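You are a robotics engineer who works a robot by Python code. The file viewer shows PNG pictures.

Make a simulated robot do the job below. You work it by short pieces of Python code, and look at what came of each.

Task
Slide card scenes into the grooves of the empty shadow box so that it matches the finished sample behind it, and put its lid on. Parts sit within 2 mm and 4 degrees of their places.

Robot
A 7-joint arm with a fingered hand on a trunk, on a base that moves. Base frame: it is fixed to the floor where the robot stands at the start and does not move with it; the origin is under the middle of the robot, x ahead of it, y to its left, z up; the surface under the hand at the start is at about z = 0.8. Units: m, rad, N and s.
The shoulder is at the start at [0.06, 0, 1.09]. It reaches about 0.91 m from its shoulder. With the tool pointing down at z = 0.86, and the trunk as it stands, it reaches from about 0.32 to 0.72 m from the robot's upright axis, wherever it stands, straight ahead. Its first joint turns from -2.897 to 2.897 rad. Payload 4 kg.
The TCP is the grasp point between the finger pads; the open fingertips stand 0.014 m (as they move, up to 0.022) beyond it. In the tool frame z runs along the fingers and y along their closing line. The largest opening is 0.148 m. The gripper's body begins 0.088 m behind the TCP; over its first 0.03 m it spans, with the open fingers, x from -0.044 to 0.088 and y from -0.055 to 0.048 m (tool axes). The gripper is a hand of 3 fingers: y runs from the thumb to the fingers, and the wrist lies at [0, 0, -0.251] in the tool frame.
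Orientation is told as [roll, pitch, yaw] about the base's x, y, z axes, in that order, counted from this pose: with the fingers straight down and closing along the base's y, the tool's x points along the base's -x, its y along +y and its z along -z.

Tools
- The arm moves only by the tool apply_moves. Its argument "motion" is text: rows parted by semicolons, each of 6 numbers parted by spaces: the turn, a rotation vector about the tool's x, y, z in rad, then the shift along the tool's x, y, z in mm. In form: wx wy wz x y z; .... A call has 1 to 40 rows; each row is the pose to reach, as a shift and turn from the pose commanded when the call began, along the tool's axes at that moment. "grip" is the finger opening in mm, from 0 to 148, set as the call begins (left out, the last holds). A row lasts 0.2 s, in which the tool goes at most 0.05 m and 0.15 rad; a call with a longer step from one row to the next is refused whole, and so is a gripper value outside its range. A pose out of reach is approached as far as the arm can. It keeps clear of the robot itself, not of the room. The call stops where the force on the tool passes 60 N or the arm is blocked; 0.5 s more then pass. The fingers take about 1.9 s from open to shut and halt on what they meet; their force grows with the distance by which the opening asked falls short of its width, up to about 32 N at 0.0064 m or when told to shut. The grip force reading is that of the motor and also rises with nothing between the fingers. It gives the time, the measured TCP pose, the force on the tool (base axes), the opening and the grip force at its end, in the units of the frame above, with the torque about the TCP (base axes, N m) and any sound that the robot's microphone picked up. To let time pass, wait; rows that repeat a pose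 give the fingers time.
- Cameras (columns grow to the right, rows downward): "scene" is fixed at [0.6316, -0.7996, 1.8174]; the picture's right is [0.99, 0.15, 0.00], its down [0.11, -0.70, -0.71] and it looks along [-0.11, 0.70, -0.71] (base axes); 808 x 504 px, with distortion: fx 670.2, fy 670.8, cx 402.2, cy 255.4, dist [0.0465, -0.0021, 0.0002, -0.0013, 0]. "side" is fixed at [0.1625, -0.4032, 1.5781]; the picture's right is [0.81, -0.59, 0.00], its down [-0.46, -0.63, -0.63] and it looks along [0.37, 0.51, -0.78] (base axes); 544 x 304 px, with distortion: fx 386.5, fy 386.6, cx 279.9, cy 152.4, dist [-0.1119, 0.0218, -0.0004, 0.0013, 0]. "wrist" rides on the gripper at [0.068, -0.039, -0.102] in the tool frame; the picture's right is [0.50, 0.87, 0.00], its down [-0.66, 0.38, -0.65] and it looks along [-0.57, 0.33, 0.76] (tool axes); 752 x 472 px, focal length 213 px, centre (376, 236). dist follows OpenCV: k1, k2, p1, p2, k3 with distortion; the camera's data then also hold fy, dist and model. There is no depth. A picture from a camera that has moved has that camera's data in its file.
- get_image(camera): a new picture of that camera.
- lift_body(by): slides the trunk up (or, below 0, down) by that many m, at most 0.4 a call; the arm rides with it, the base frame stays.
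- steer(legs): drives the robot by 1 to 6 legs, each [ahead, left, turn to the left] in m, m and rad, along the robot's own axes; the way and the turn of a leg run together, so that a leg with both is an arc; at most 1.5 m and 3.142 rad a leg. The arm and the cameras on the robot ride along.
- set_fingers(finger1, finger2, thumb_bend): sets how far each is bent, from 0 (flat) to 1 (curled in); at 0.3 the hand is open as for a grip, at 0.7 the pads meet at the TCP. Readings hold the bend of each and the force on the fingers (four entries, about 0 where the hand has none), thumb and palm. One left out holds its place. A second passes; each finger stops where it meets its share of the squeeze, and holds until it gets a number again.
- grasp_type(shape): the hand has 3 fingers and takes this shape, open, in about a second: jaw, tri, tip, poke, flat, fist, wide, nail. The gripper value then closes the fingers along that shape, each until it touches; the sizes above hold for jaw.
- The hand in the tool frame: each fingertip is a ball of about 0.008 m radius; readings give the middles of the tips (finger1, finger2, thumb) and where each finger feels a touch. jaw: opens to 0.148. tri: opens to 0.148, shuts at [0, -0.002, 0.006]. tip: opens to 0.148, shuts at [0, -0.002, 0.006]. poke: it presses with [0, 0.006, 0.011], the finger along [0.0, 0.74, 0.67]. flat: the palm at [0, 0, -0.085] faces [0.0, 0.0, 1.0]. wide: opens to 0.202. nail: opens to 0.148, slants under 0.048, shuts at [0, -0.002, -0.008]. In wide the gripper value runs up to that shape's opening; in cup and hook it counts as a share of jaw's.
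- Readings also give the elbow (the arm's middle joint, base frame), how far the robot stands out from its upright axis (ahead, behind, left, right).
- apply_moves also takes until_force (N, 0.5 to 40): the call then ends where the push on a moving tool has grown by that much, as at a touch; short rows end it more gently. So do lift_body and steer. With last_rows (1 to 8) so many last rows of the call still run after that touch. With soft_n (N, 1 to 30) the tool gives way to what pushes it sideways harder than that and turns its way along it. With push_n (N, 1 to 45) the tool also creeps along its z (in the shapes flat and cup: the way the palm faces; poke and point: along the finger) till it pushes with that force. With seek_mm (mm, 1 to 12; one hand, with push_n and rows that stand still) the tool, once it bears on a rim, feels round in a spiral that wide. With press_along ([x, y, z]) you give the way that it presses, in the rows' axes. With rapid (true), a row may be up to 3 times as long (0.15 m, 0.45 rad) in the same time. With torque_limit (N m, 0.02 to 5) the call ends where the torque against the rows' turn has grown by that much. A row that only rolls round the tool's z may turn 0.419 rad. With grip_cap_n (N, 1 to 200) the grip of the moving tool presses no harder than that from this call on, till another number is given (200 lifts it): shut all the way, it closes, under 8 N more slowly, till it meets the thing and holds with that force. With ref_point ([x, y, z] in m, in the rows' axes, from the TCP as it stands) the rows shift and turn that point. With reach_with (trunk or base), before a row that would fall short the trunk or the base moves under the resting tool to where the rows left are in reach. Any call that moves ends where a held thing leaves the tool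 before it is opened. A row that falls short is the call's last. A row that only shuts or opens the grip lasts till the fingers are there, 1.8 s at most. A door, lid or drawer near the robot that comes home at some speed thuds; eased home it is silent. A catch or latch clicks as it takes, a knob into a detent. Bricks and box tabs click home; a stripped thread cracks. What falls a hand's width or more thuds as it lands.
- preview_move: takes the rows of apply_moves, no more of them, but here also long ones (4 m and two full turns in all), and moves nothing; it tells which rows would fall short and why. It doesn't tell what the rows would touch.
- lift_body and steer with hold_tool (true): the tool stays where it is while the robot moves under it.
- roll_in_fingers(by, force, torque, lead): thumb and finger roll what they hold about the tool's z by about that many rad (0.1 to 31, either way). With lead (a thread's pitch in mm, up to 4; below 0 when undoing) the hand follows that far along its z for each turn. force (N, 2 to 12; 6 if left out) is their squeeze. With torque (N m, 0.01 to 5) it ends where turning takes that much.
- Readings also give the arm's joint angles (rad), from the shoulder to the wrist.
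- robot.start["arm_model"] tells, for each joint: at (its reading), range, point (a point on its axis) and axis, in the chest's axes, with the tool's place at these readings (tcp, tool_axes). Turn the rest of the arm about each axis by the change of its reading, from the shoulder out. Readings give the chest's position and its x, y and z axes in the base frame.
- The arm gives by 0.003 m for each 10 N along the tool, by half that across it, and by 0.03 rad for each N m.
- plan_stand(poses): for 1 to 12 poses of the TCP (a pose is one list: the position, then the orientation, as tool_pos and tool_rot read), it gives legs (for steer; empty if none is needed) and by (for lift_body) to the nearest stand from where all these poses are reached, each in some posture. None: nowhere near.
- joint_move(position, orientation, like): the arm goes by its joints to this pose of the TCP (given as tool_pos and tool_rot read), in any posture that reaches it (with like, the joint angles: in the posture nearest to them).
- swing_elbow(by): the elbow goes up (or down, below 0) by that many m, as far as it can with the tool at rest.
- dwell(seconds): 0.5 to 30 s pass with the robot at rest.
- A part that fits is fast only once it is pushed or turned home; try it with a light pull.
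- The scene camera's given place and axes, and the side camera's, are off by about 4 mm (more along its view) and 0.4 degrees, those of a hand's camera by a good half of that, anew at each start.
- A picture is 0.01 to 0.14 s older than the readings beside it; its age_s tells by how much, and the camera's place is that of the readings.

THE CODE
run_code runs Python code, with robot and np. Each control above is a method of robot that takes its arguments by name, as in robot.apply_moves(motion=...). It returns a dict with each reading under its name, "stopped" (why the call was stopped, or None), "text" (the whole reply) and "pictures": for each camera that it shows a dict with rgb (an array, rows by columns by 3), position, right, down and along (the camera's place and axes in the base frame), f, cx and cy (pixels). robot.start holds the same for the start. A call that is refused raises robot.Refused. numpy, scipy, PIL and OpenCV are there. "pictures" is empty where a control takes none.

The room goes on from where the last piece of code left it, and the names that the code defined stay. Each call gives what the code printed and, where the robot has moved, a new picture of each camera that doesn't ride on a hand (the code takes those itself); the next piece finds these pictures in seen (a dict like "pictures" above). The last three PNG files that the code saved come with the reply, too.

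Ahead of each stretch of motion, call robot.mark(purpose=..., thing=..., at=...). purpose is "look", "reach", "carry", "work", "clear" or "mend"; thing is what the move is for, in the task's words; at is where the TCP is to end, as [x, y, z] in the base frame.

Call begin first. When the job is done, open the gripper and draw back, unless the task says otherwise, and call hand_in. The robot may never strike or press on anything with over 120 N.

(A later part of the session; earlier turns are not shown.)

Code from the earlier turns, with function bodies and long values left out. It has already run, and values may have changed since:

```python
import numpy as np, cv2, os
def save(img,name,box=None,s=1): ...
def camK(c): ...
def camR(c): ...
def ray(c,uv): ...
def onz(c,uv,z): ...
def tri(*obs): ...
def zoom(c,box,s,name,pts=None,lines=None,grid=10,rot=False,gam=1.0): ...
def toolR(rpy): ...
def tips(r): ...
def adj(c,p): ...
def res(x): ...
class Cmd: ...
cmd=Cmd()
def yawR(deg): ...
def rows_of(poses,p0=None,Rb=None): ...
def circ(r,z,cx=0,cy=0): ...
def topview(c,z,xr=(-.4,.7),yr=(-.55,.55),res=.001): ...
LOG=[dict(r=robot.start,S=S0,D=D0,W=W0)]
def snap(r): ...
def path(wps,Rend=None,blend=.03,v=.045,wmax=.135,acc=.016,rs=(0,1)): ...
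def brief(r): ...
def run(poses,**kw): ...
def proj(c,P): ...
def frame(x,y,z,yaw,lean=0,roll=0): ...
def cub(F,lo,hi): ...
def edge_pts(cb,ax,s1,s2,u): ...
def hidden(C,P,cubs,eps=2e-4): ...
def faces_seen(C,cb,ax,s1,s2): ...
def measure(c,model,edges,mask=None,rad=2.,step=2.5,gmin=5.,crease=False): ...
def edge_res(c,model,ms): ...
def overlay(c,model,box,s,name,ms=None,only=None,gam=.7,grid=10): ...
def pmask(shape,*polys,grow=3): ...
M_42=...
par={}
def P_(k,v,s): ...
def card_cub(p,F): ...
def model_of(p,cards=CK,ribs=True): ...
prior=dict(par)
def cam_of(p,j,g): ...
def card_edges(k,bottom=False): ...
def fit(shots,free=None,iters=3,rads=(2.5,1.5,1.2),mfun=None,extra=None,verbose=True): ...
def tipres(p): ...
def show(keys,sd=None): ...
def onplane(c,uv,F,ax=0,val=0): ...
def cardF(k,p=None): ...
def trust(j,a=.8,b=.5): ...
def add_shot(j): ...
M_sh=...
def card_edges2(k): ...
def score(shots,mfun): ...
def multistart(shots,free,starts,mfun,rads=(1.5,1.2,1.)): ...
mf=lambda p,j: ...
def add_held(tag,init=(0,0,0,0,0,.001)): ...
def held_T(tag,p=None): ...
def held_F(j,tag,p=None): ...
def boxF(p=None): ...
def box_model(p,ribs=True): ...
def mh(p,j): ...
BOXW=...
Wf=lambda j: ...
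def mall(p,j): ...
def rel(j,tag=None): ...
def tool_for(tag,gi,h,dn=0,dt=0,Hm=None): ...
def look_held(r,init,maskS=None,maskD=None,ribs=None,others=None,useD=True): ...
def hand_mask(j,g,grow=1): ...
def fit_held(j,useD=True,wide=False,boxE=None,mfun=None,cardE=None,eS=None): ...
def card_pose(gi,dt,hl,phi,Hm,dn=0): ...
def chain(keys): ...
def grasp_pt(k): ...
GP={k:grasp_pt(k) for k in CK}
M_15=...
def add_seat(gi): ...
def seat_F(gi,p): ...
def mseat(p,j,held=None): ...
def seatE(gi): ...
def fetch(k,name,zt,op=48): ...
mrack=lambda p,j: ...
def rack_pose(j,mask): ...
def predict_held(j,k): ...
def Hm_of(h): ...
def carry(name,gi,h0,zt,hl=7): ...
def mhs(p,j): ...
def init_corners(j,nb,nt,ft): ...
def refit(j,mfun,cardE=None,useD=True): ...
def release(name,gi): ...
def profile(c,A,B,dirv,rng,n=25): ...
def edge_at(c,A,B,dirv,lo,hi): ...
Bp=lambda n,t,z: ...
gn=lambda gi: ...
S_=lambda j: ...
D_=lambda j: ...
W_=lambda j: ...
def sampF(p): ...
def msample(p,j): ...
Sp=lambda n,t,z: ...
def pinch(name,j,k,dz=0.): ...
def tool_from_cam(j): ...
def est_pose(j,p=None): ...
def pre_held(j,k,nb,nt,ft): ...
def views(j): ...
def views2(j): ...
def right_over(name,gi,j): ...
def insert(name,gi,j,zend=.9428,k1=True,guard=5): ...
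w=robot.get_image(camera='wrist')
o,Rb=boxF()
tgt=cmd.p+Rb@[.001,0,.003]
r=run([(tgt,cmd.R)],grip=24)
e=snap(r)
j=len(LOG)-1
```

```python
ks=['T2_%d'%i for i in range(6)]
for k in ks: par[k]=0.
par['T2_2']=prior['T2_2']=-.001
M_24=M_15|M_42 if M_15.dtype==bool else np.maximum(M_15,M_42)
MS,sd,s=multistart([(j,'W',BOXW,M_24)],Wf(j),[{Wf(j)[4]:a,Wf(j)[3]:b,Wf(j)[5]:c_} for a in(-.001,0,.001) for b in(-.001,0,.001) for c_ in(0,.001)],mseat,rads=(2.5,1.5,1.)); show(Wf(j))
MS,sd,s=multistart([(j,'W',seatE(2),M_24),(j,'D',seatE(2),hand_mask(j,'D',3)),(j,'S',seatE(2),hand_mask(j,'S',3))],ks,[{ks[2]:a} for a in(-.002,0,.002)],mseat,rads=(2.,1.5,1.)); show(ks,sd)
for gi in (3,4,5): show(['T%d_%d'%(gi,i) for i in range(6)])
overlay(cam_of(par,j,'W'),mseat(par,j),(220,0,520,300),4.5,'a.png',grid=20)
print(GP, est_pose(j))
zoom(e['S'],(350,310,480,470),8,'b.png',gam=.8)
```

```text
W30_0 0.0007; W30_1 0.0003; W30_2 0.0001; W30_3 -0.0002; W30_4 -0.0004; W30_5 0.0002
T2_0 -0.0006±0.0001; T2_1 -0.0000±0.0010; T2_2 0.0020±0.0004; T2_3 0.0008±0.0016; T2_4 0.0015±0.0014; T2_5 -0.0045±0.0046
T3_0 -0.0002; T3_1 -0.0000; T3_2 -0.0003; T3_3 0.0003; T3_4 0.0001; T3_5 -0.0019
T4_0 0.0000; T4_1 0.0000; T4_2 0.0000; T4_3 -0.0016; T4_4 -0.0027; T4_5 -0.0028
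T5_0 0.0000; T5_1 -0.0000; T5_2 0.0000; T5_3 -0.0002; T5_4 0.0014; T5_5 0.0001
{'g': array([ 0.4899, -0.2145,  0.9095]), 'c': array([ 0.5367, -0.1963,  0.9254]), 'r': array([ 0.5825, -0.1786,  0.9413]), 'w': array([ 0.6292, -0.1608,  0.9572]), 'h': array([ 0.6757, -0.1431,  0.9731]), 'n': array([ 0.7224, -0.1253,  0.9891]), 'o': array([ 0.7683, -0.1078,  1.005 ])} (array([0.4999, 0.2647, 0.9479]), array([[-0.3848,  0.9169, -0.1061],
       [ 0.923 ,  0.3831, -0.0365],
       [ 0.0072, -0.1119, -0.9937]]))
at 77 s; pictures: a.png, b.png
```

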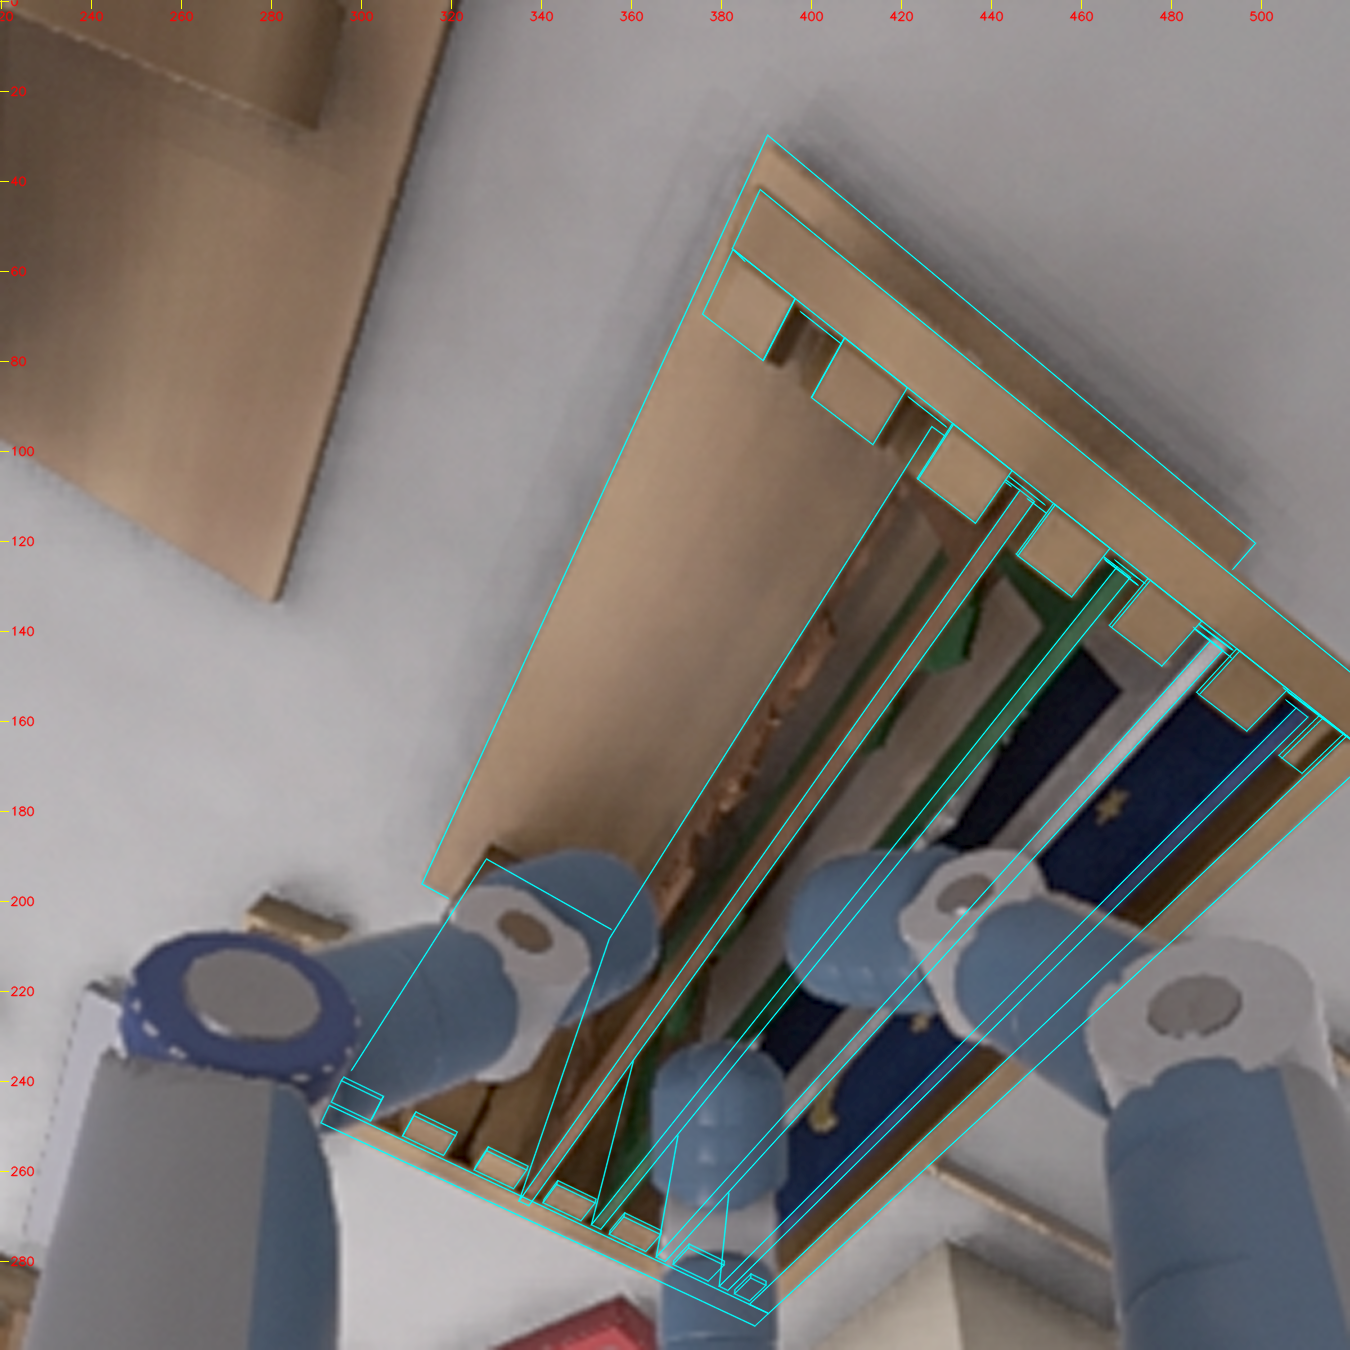

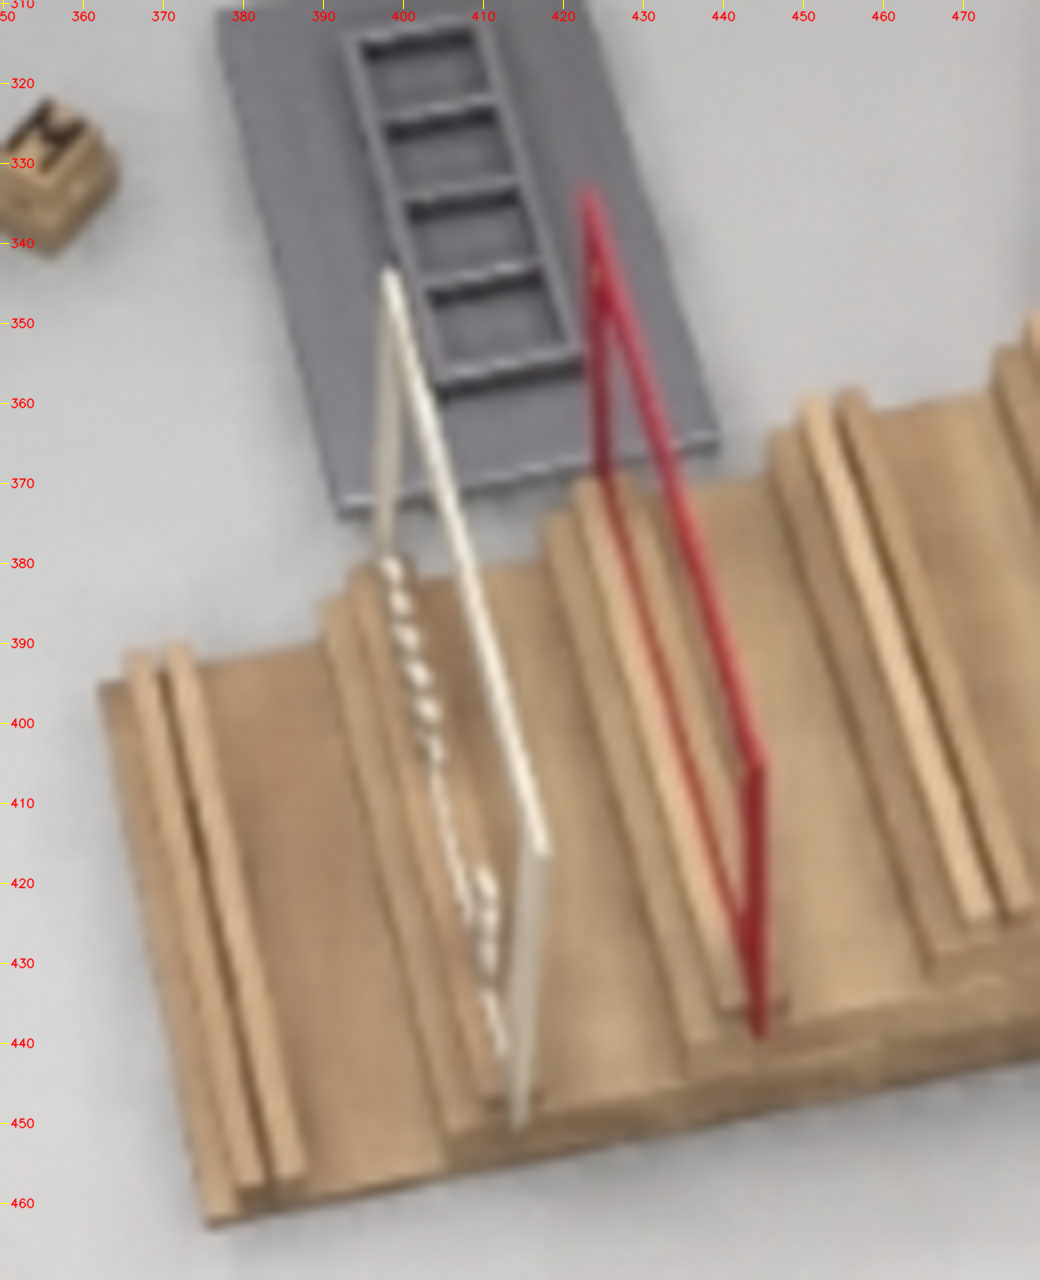

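```python
par['T2_2']=0; par['T2_0']=0; par['T2_5']=0
zoom(e['W'],(425,85,525,175),12,'a.png',gam=.7)
zoom(e['W'],(305,235,385,290),15,'b.png',gam=.7)
overlay(cam_of(par,j,'W'),mseat(par,j),(425,85,525,175),12,'c.png',grid=20)
```

```text
at 77 s; pictures: a.png, b.png, c.png
```

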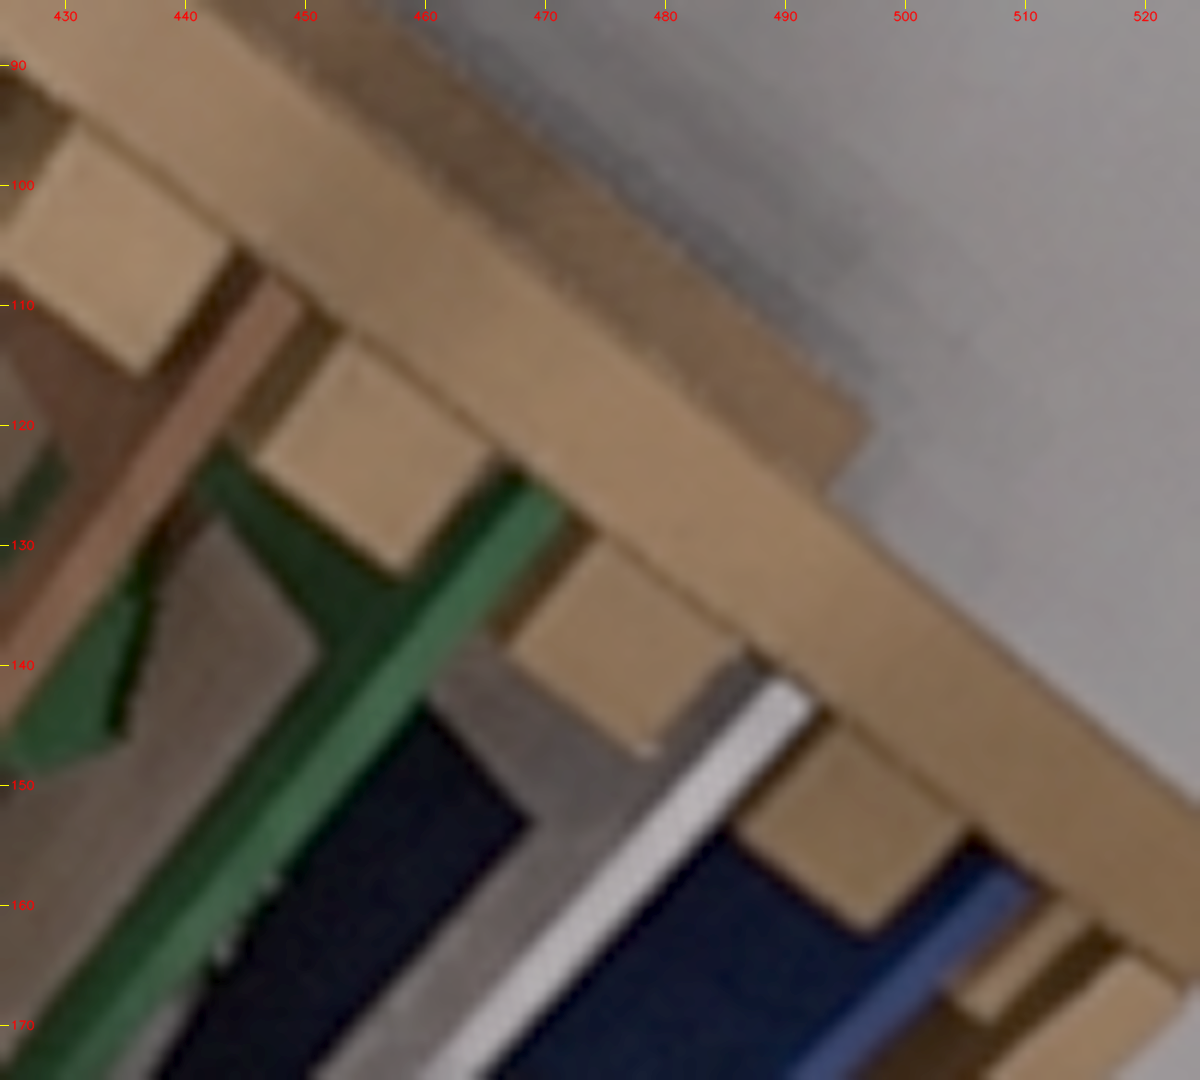

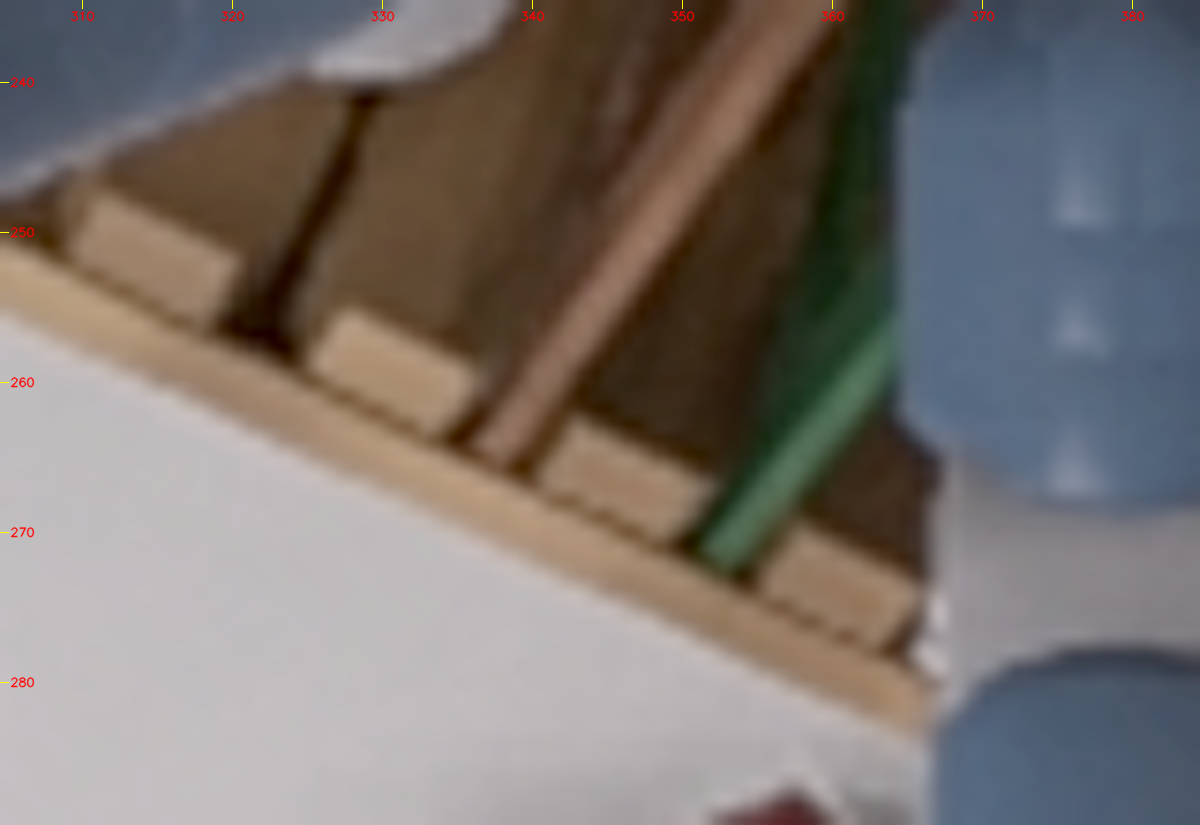

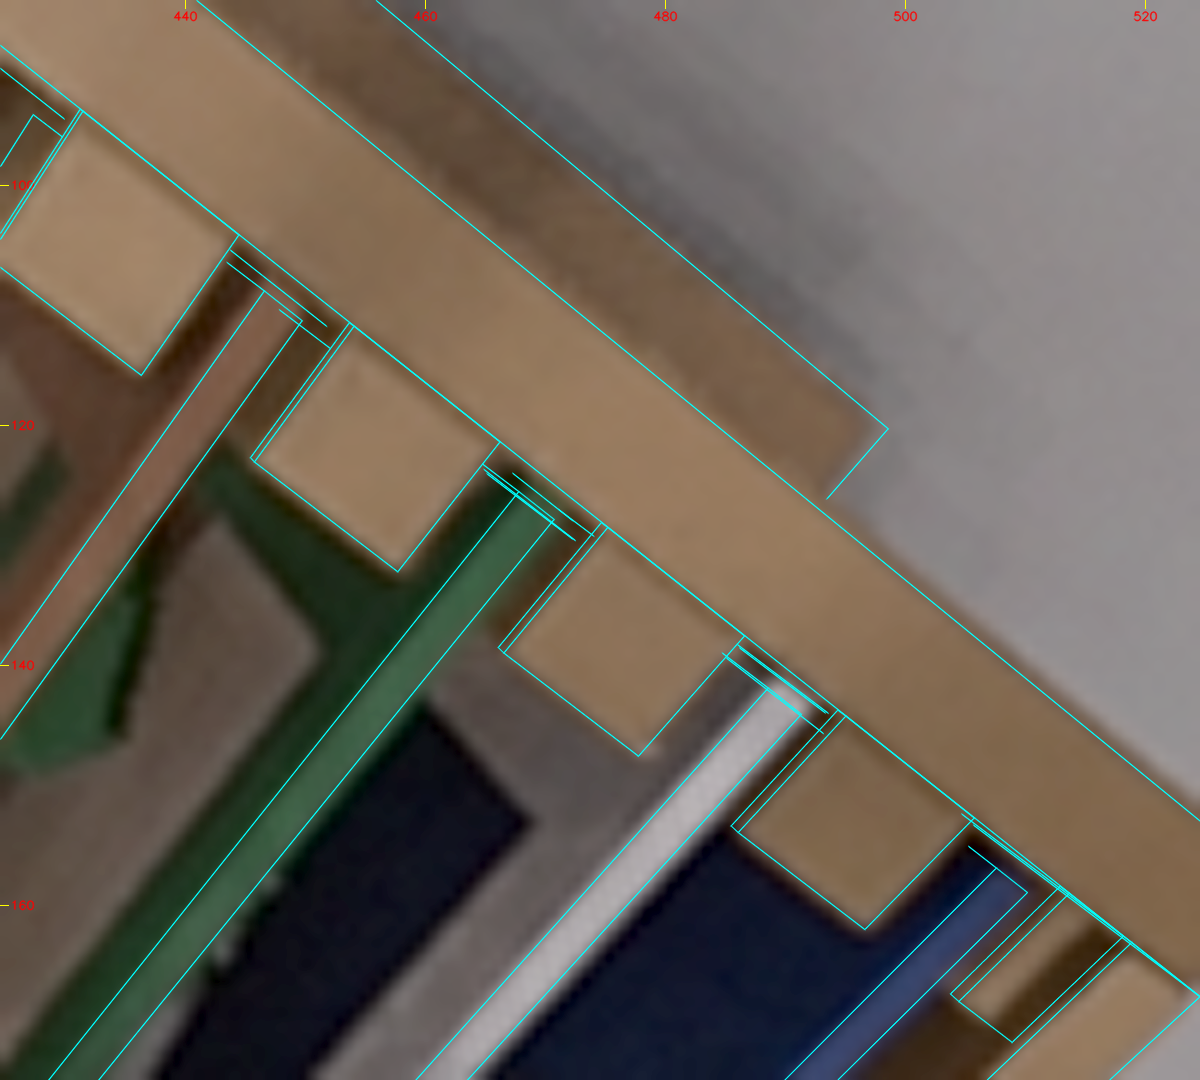

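```python
trust(j,.5,.3)
r=fetch('c','cream fence card',.99,46)
e=snap(r); j=len(LOG)-1; add_shot(j); rest='cro'
rack_pose(j,M_42); print('est-GP',(est_pose(j)[0]-GP['c'])*1000)
overlay(cam_of(par,j,'W'),mrack(par,j),(220,0,520,330),4,'a.png',grid=20)
zoom(e['S'],(350,290,480,470),7,'b.png',gam=.8)
```

```text
{'stopped': None, 't': 81.0, 'tool_pos': [0.5369, -0.194, 0.9242], 'tool_rot': [-0.038, 0.002, -1.209], 'ft_force': [-0.2, -0.1, 0.2], 'moment': [0.0, -0.02, 0.02], 'grip_width': 0.0446, 'finger_force': 0.0, 'finger forces': [0.0, 0.1, 0.0, 0.1, 0.0, 0.0], 'fingertips': [[0.0265, 0.0142, 0.0051], [-0.0274, 0.0161, 0.0058], [0.0004, -0.0318, 0.0057]], 'joint angles': [0.642, 0.304, -0.122, 2.145, 0.024, 0.726, -0.635]}
cmd [ 0.5367 -0.1963  0.9254] [-0.036   0.     -1.2059] err mm [ 0.2424  2.252  -1.1905]
W31_0 0.0005; W31_1 0.0030; W31_2 0.0029; W31_3 0.0002; W31_4 0.0008; W31_5 0.0004
est-cmd mm [ 1.0013  0.6293 -0.2219] n 1.1598998550163013 rot [ 0.0002  0.0011 -0.0002]
est-GP [ 1.0013  0.6293 -0.2219]
at 81 s; pictures: scene, side, a.png, b.png
```

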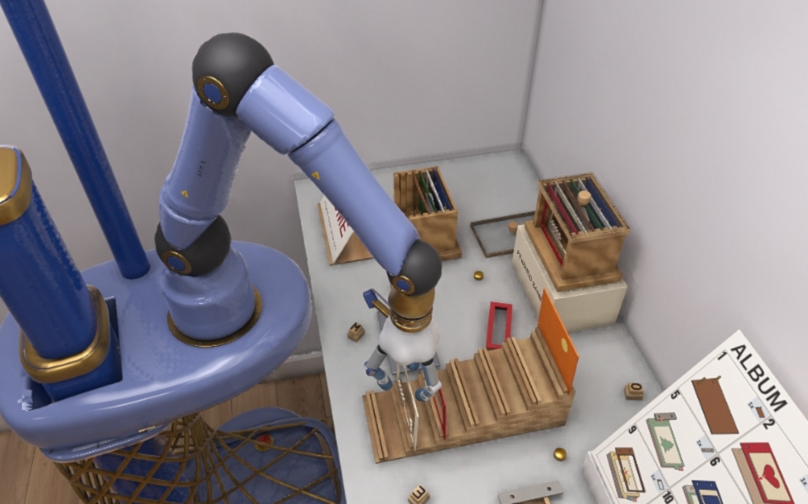

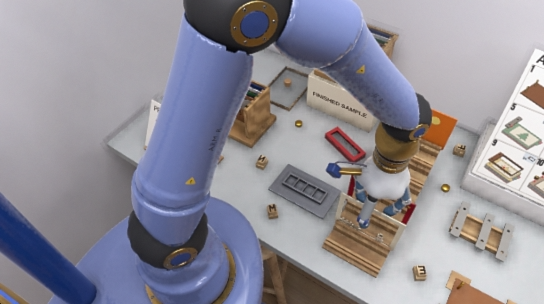

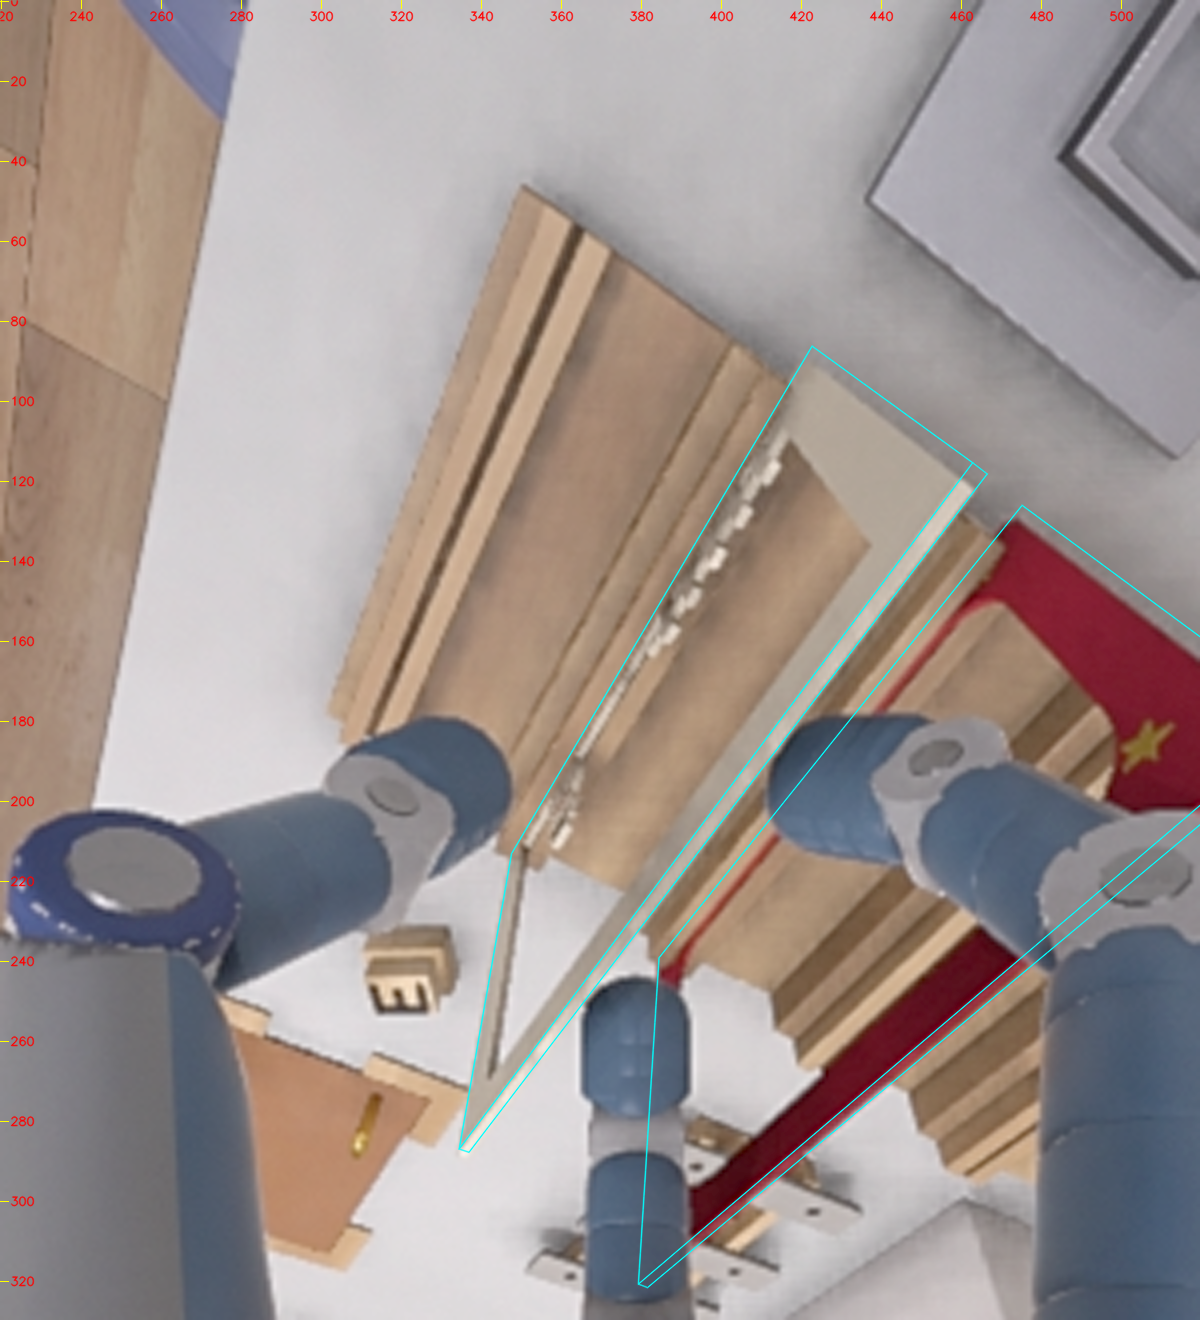

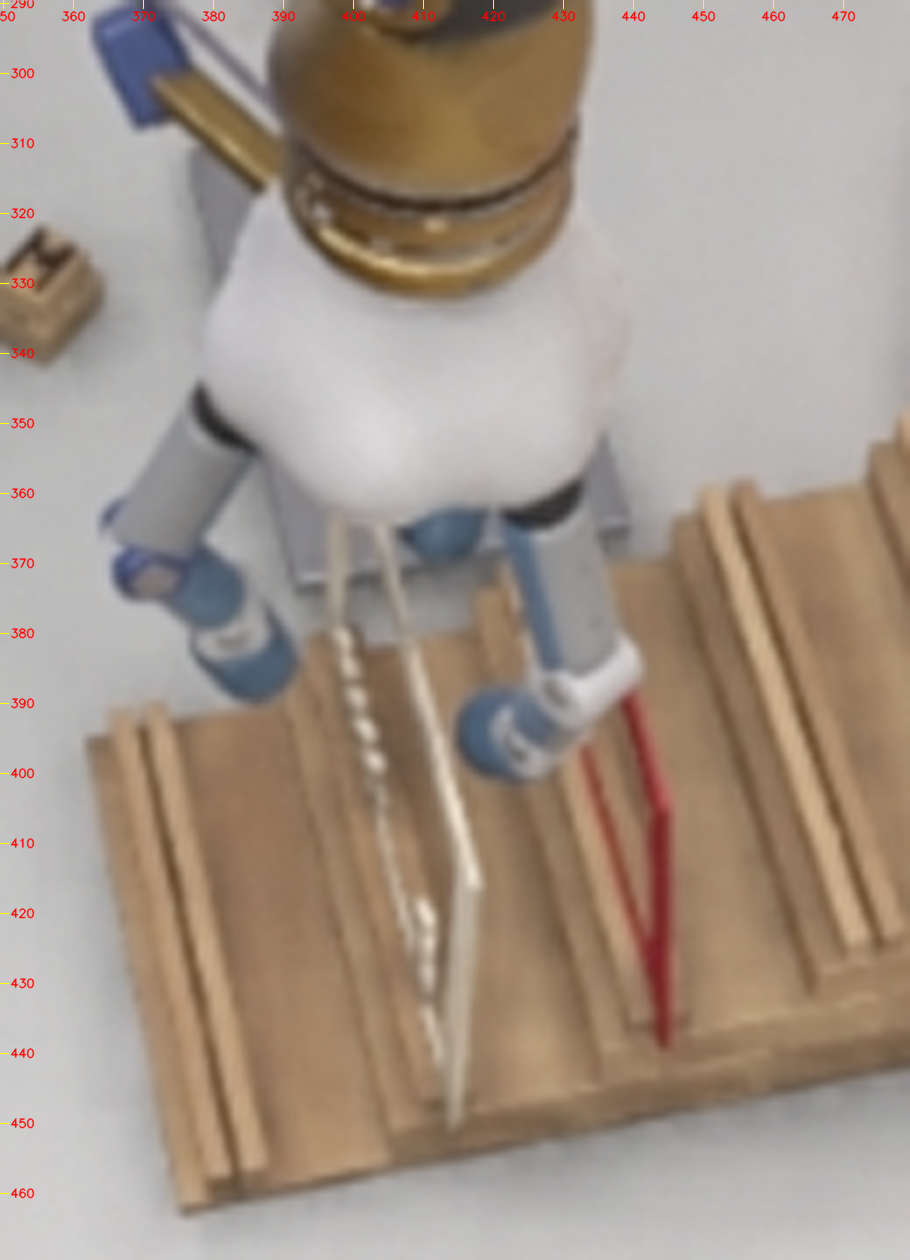

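```python
r,j=pinch('cream fence card',j,'c',0.)
rest='ro'; rack_pose(j,M_sh)
zoom(LOG[j]['W'],(310,70,490,300),6,'a.png',gam=.8)
overlay(cam_of(par,j,'W'),mrack(par,j),(300,40,600,340),4,'b.png',grid=20)
```

```text
{'stopped': None, 't': 83.3, 'tool_pos': [0.5369, -0.1939, 0.9243], 'tool_rot': [-0.038, 0.002, -1.209], 'ft_force': [-0.1, -0.3, -0.4], 'moment': [-0.02, 0.04, -0.02], 'grip_width': 0.0014, 'finger_force': 11.8, 'finger forces': [10.4, 11.7, 0.0, 0.0, 13.9, 0.1], 'fingertips': [[0.0072, 0.0063, 0.0038], [-0.0047, 0.0059, 0.0052], [0.0006, -0.0059, 0.006]], 'joint angles': [0.642, 0.304, -0.122, 2.145, 0.024, 0.726, -0.635]}
cmd [ 0.5372 -0.1959  0.9253] [-0.0363  0.0002 -1.206 ] err mm [-0.2582  2.0374 -0.9796]
[[0.0041, 0.003, 0.0043], [-0.0025, 0.0024, 0.0054], [-0.0001, -0.0014, 0.007]]
W32_0 0.0007; W32_1 0.0013; W32_2 0.0026; W32_3 0.0006; W32_4 0.0009; W32_5 -0.0000
est-cmd mm [ 0.958   0.495  -0.4621] n 1.0715516330776595 rot [-0.0002 -0.001  -0.0008]
at 83 s; pictures: scene, side, a.png, b.png
```

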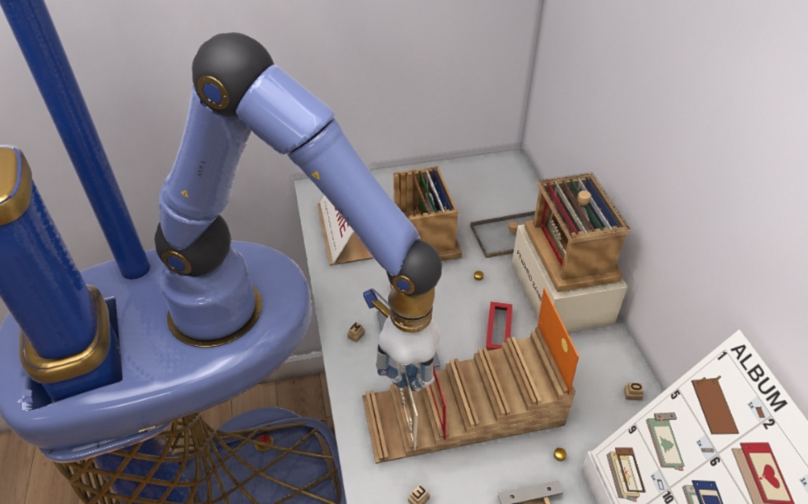

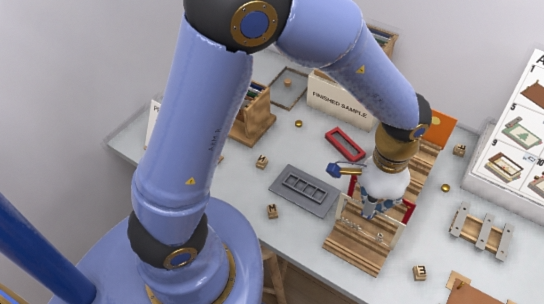

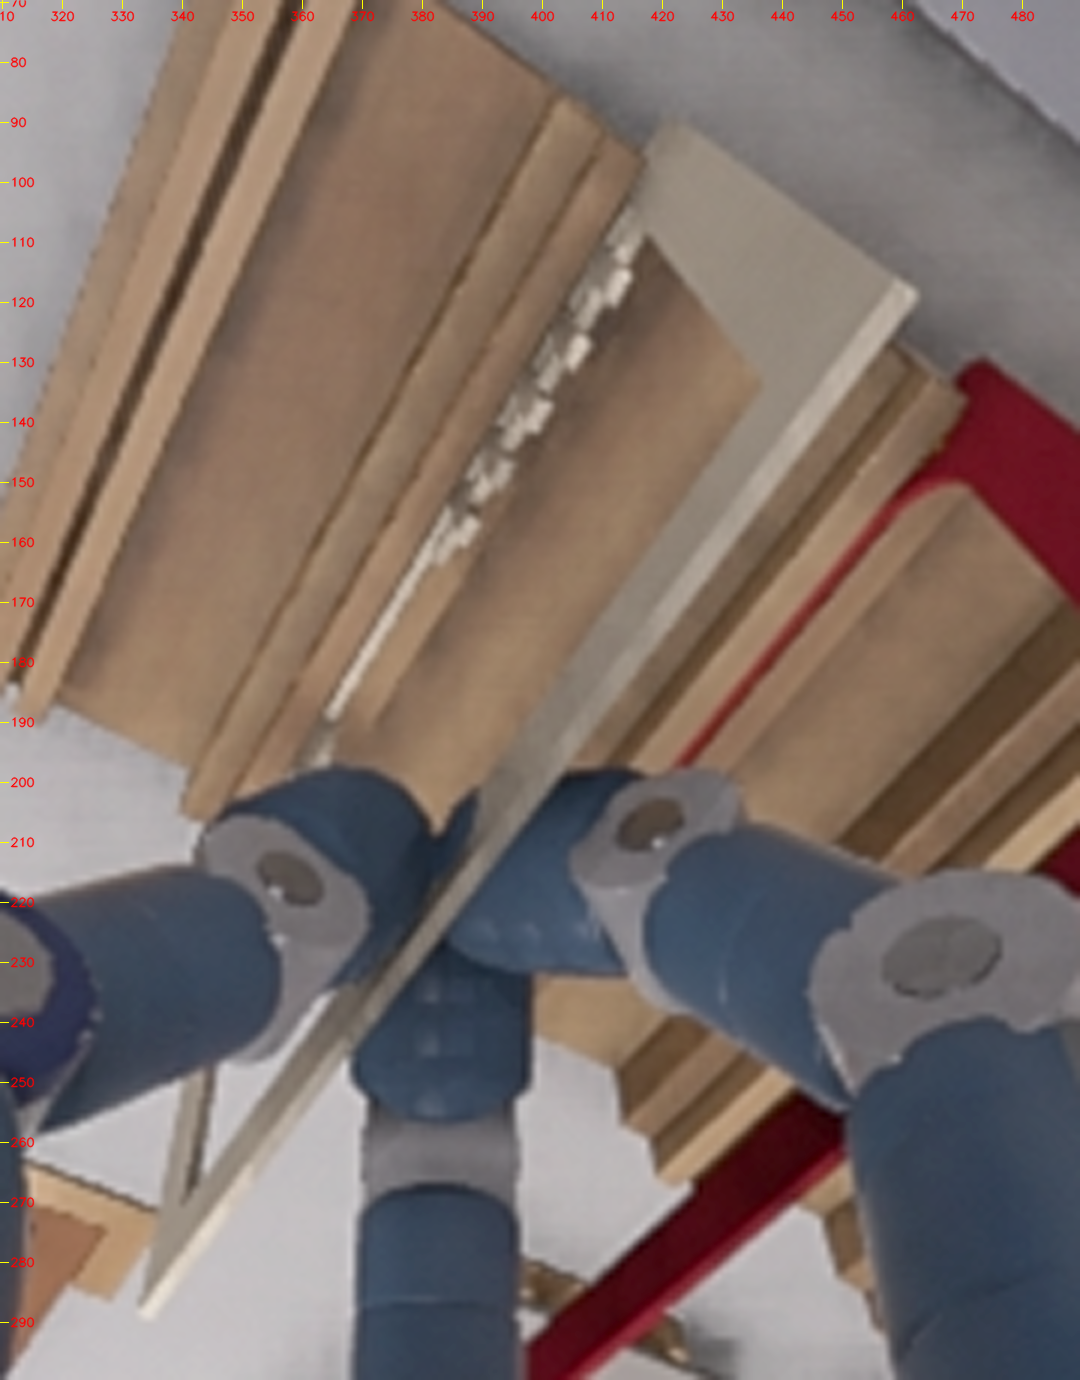

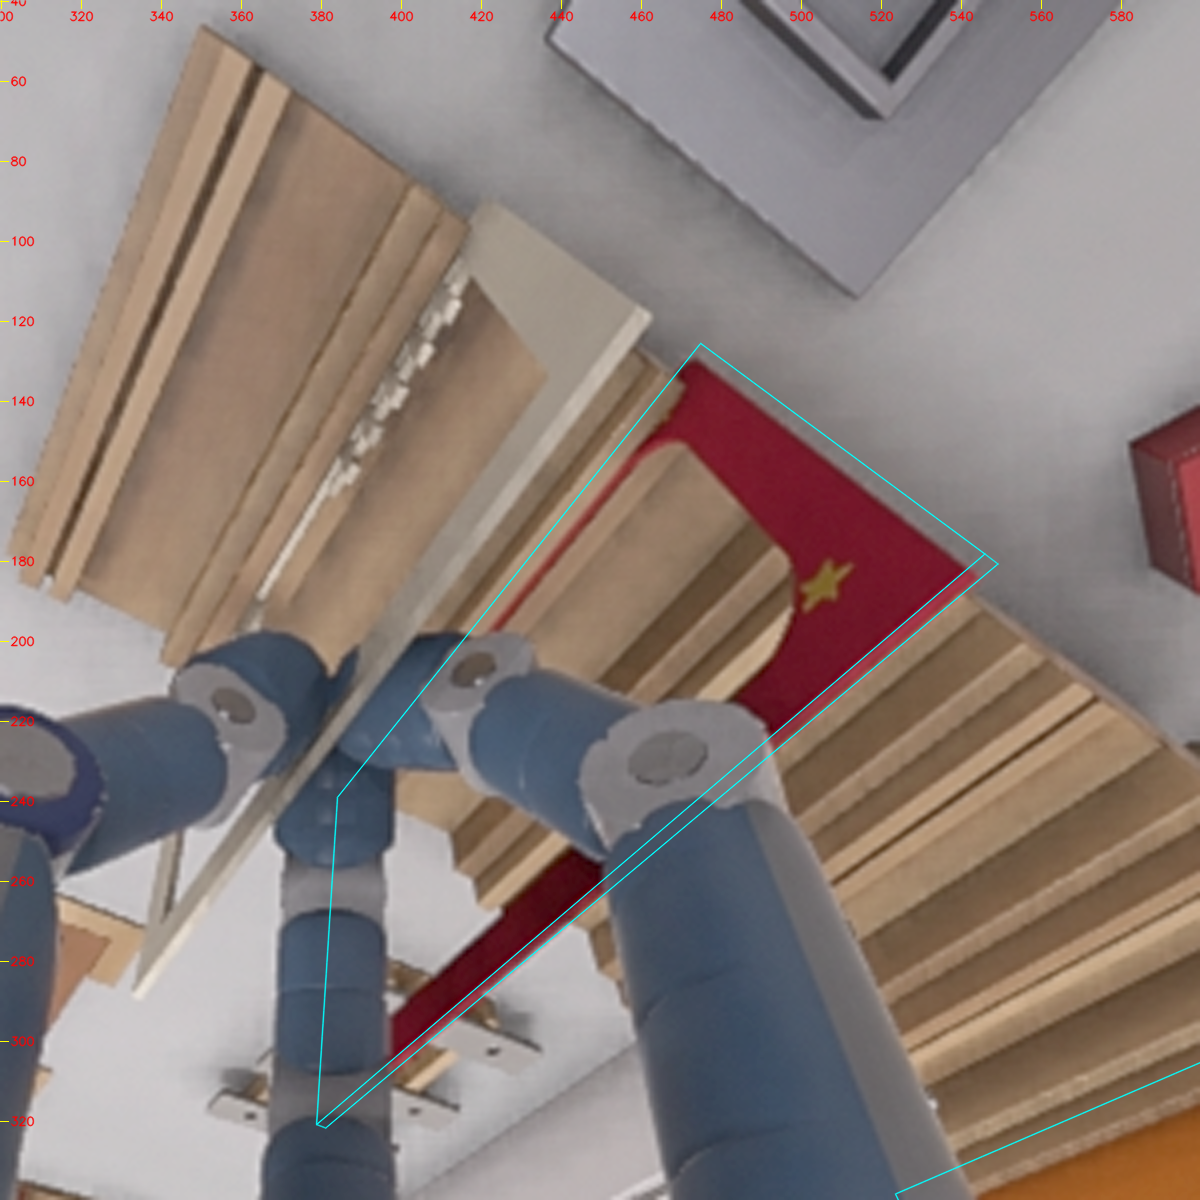

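```python
h0=pre_held(j,'c',(421.5,88.5),(459.5,116.3),(332.3,288)); print(np.round(h0,4))
trust(j,.5,.3); r=carry('cream fence card',1,h0,1.065); j,fr=look_held(r,h0); views(j)
```

```text
corner fit [-0.0297 -0.0071 -0.0049 -0.0012 -0.0013 -0.0004] [ 0.1 -0.1  0.1  0.1 -0.2 -0.2  0.2 -0.7 -0.9 -0.3 -0.1 -0.1]
[-0.037  -0.016   0.012  -0.0012 -0.0016 -0.0004]
{'stopped': None, 't': 87.2, 'tool_pos': [0.4822, 0.264, 1.0368], 'tool_rot': [-0.037, -0.046, -1.179], 'ft_force': [-0.4, -0.3, 0.0], 'moment': [0.0, 0.01, 0.01], 'grip_width': 0.0006, 'finger_force': 12.0, 'finger forces': [0.0, 13.0, 0.0, 0.0, 12.8, 0.0], 'fingertips': [[0.0072, 0.0063, 0.0038], [-0.0047, 0.0059, 0.0052], [-0.0005, -0.0072, 0.0059]], 'joint angles': [-0.108, 0.45, 0.393, 1.55, -0.195, 1.234, 0.654]}
cmd [0.4845 0.2625 1.0369] [-0.0376 -0.0438 -1.1792] err mm [-2.287   1.5181 -0.069 ]
[None, [-0.0027, 0.0032, 0.0052], [-0.0005, -0.0018, 0.0063]]
at 87 s; pictures: scene, side, a.png, b.png, c.png
```

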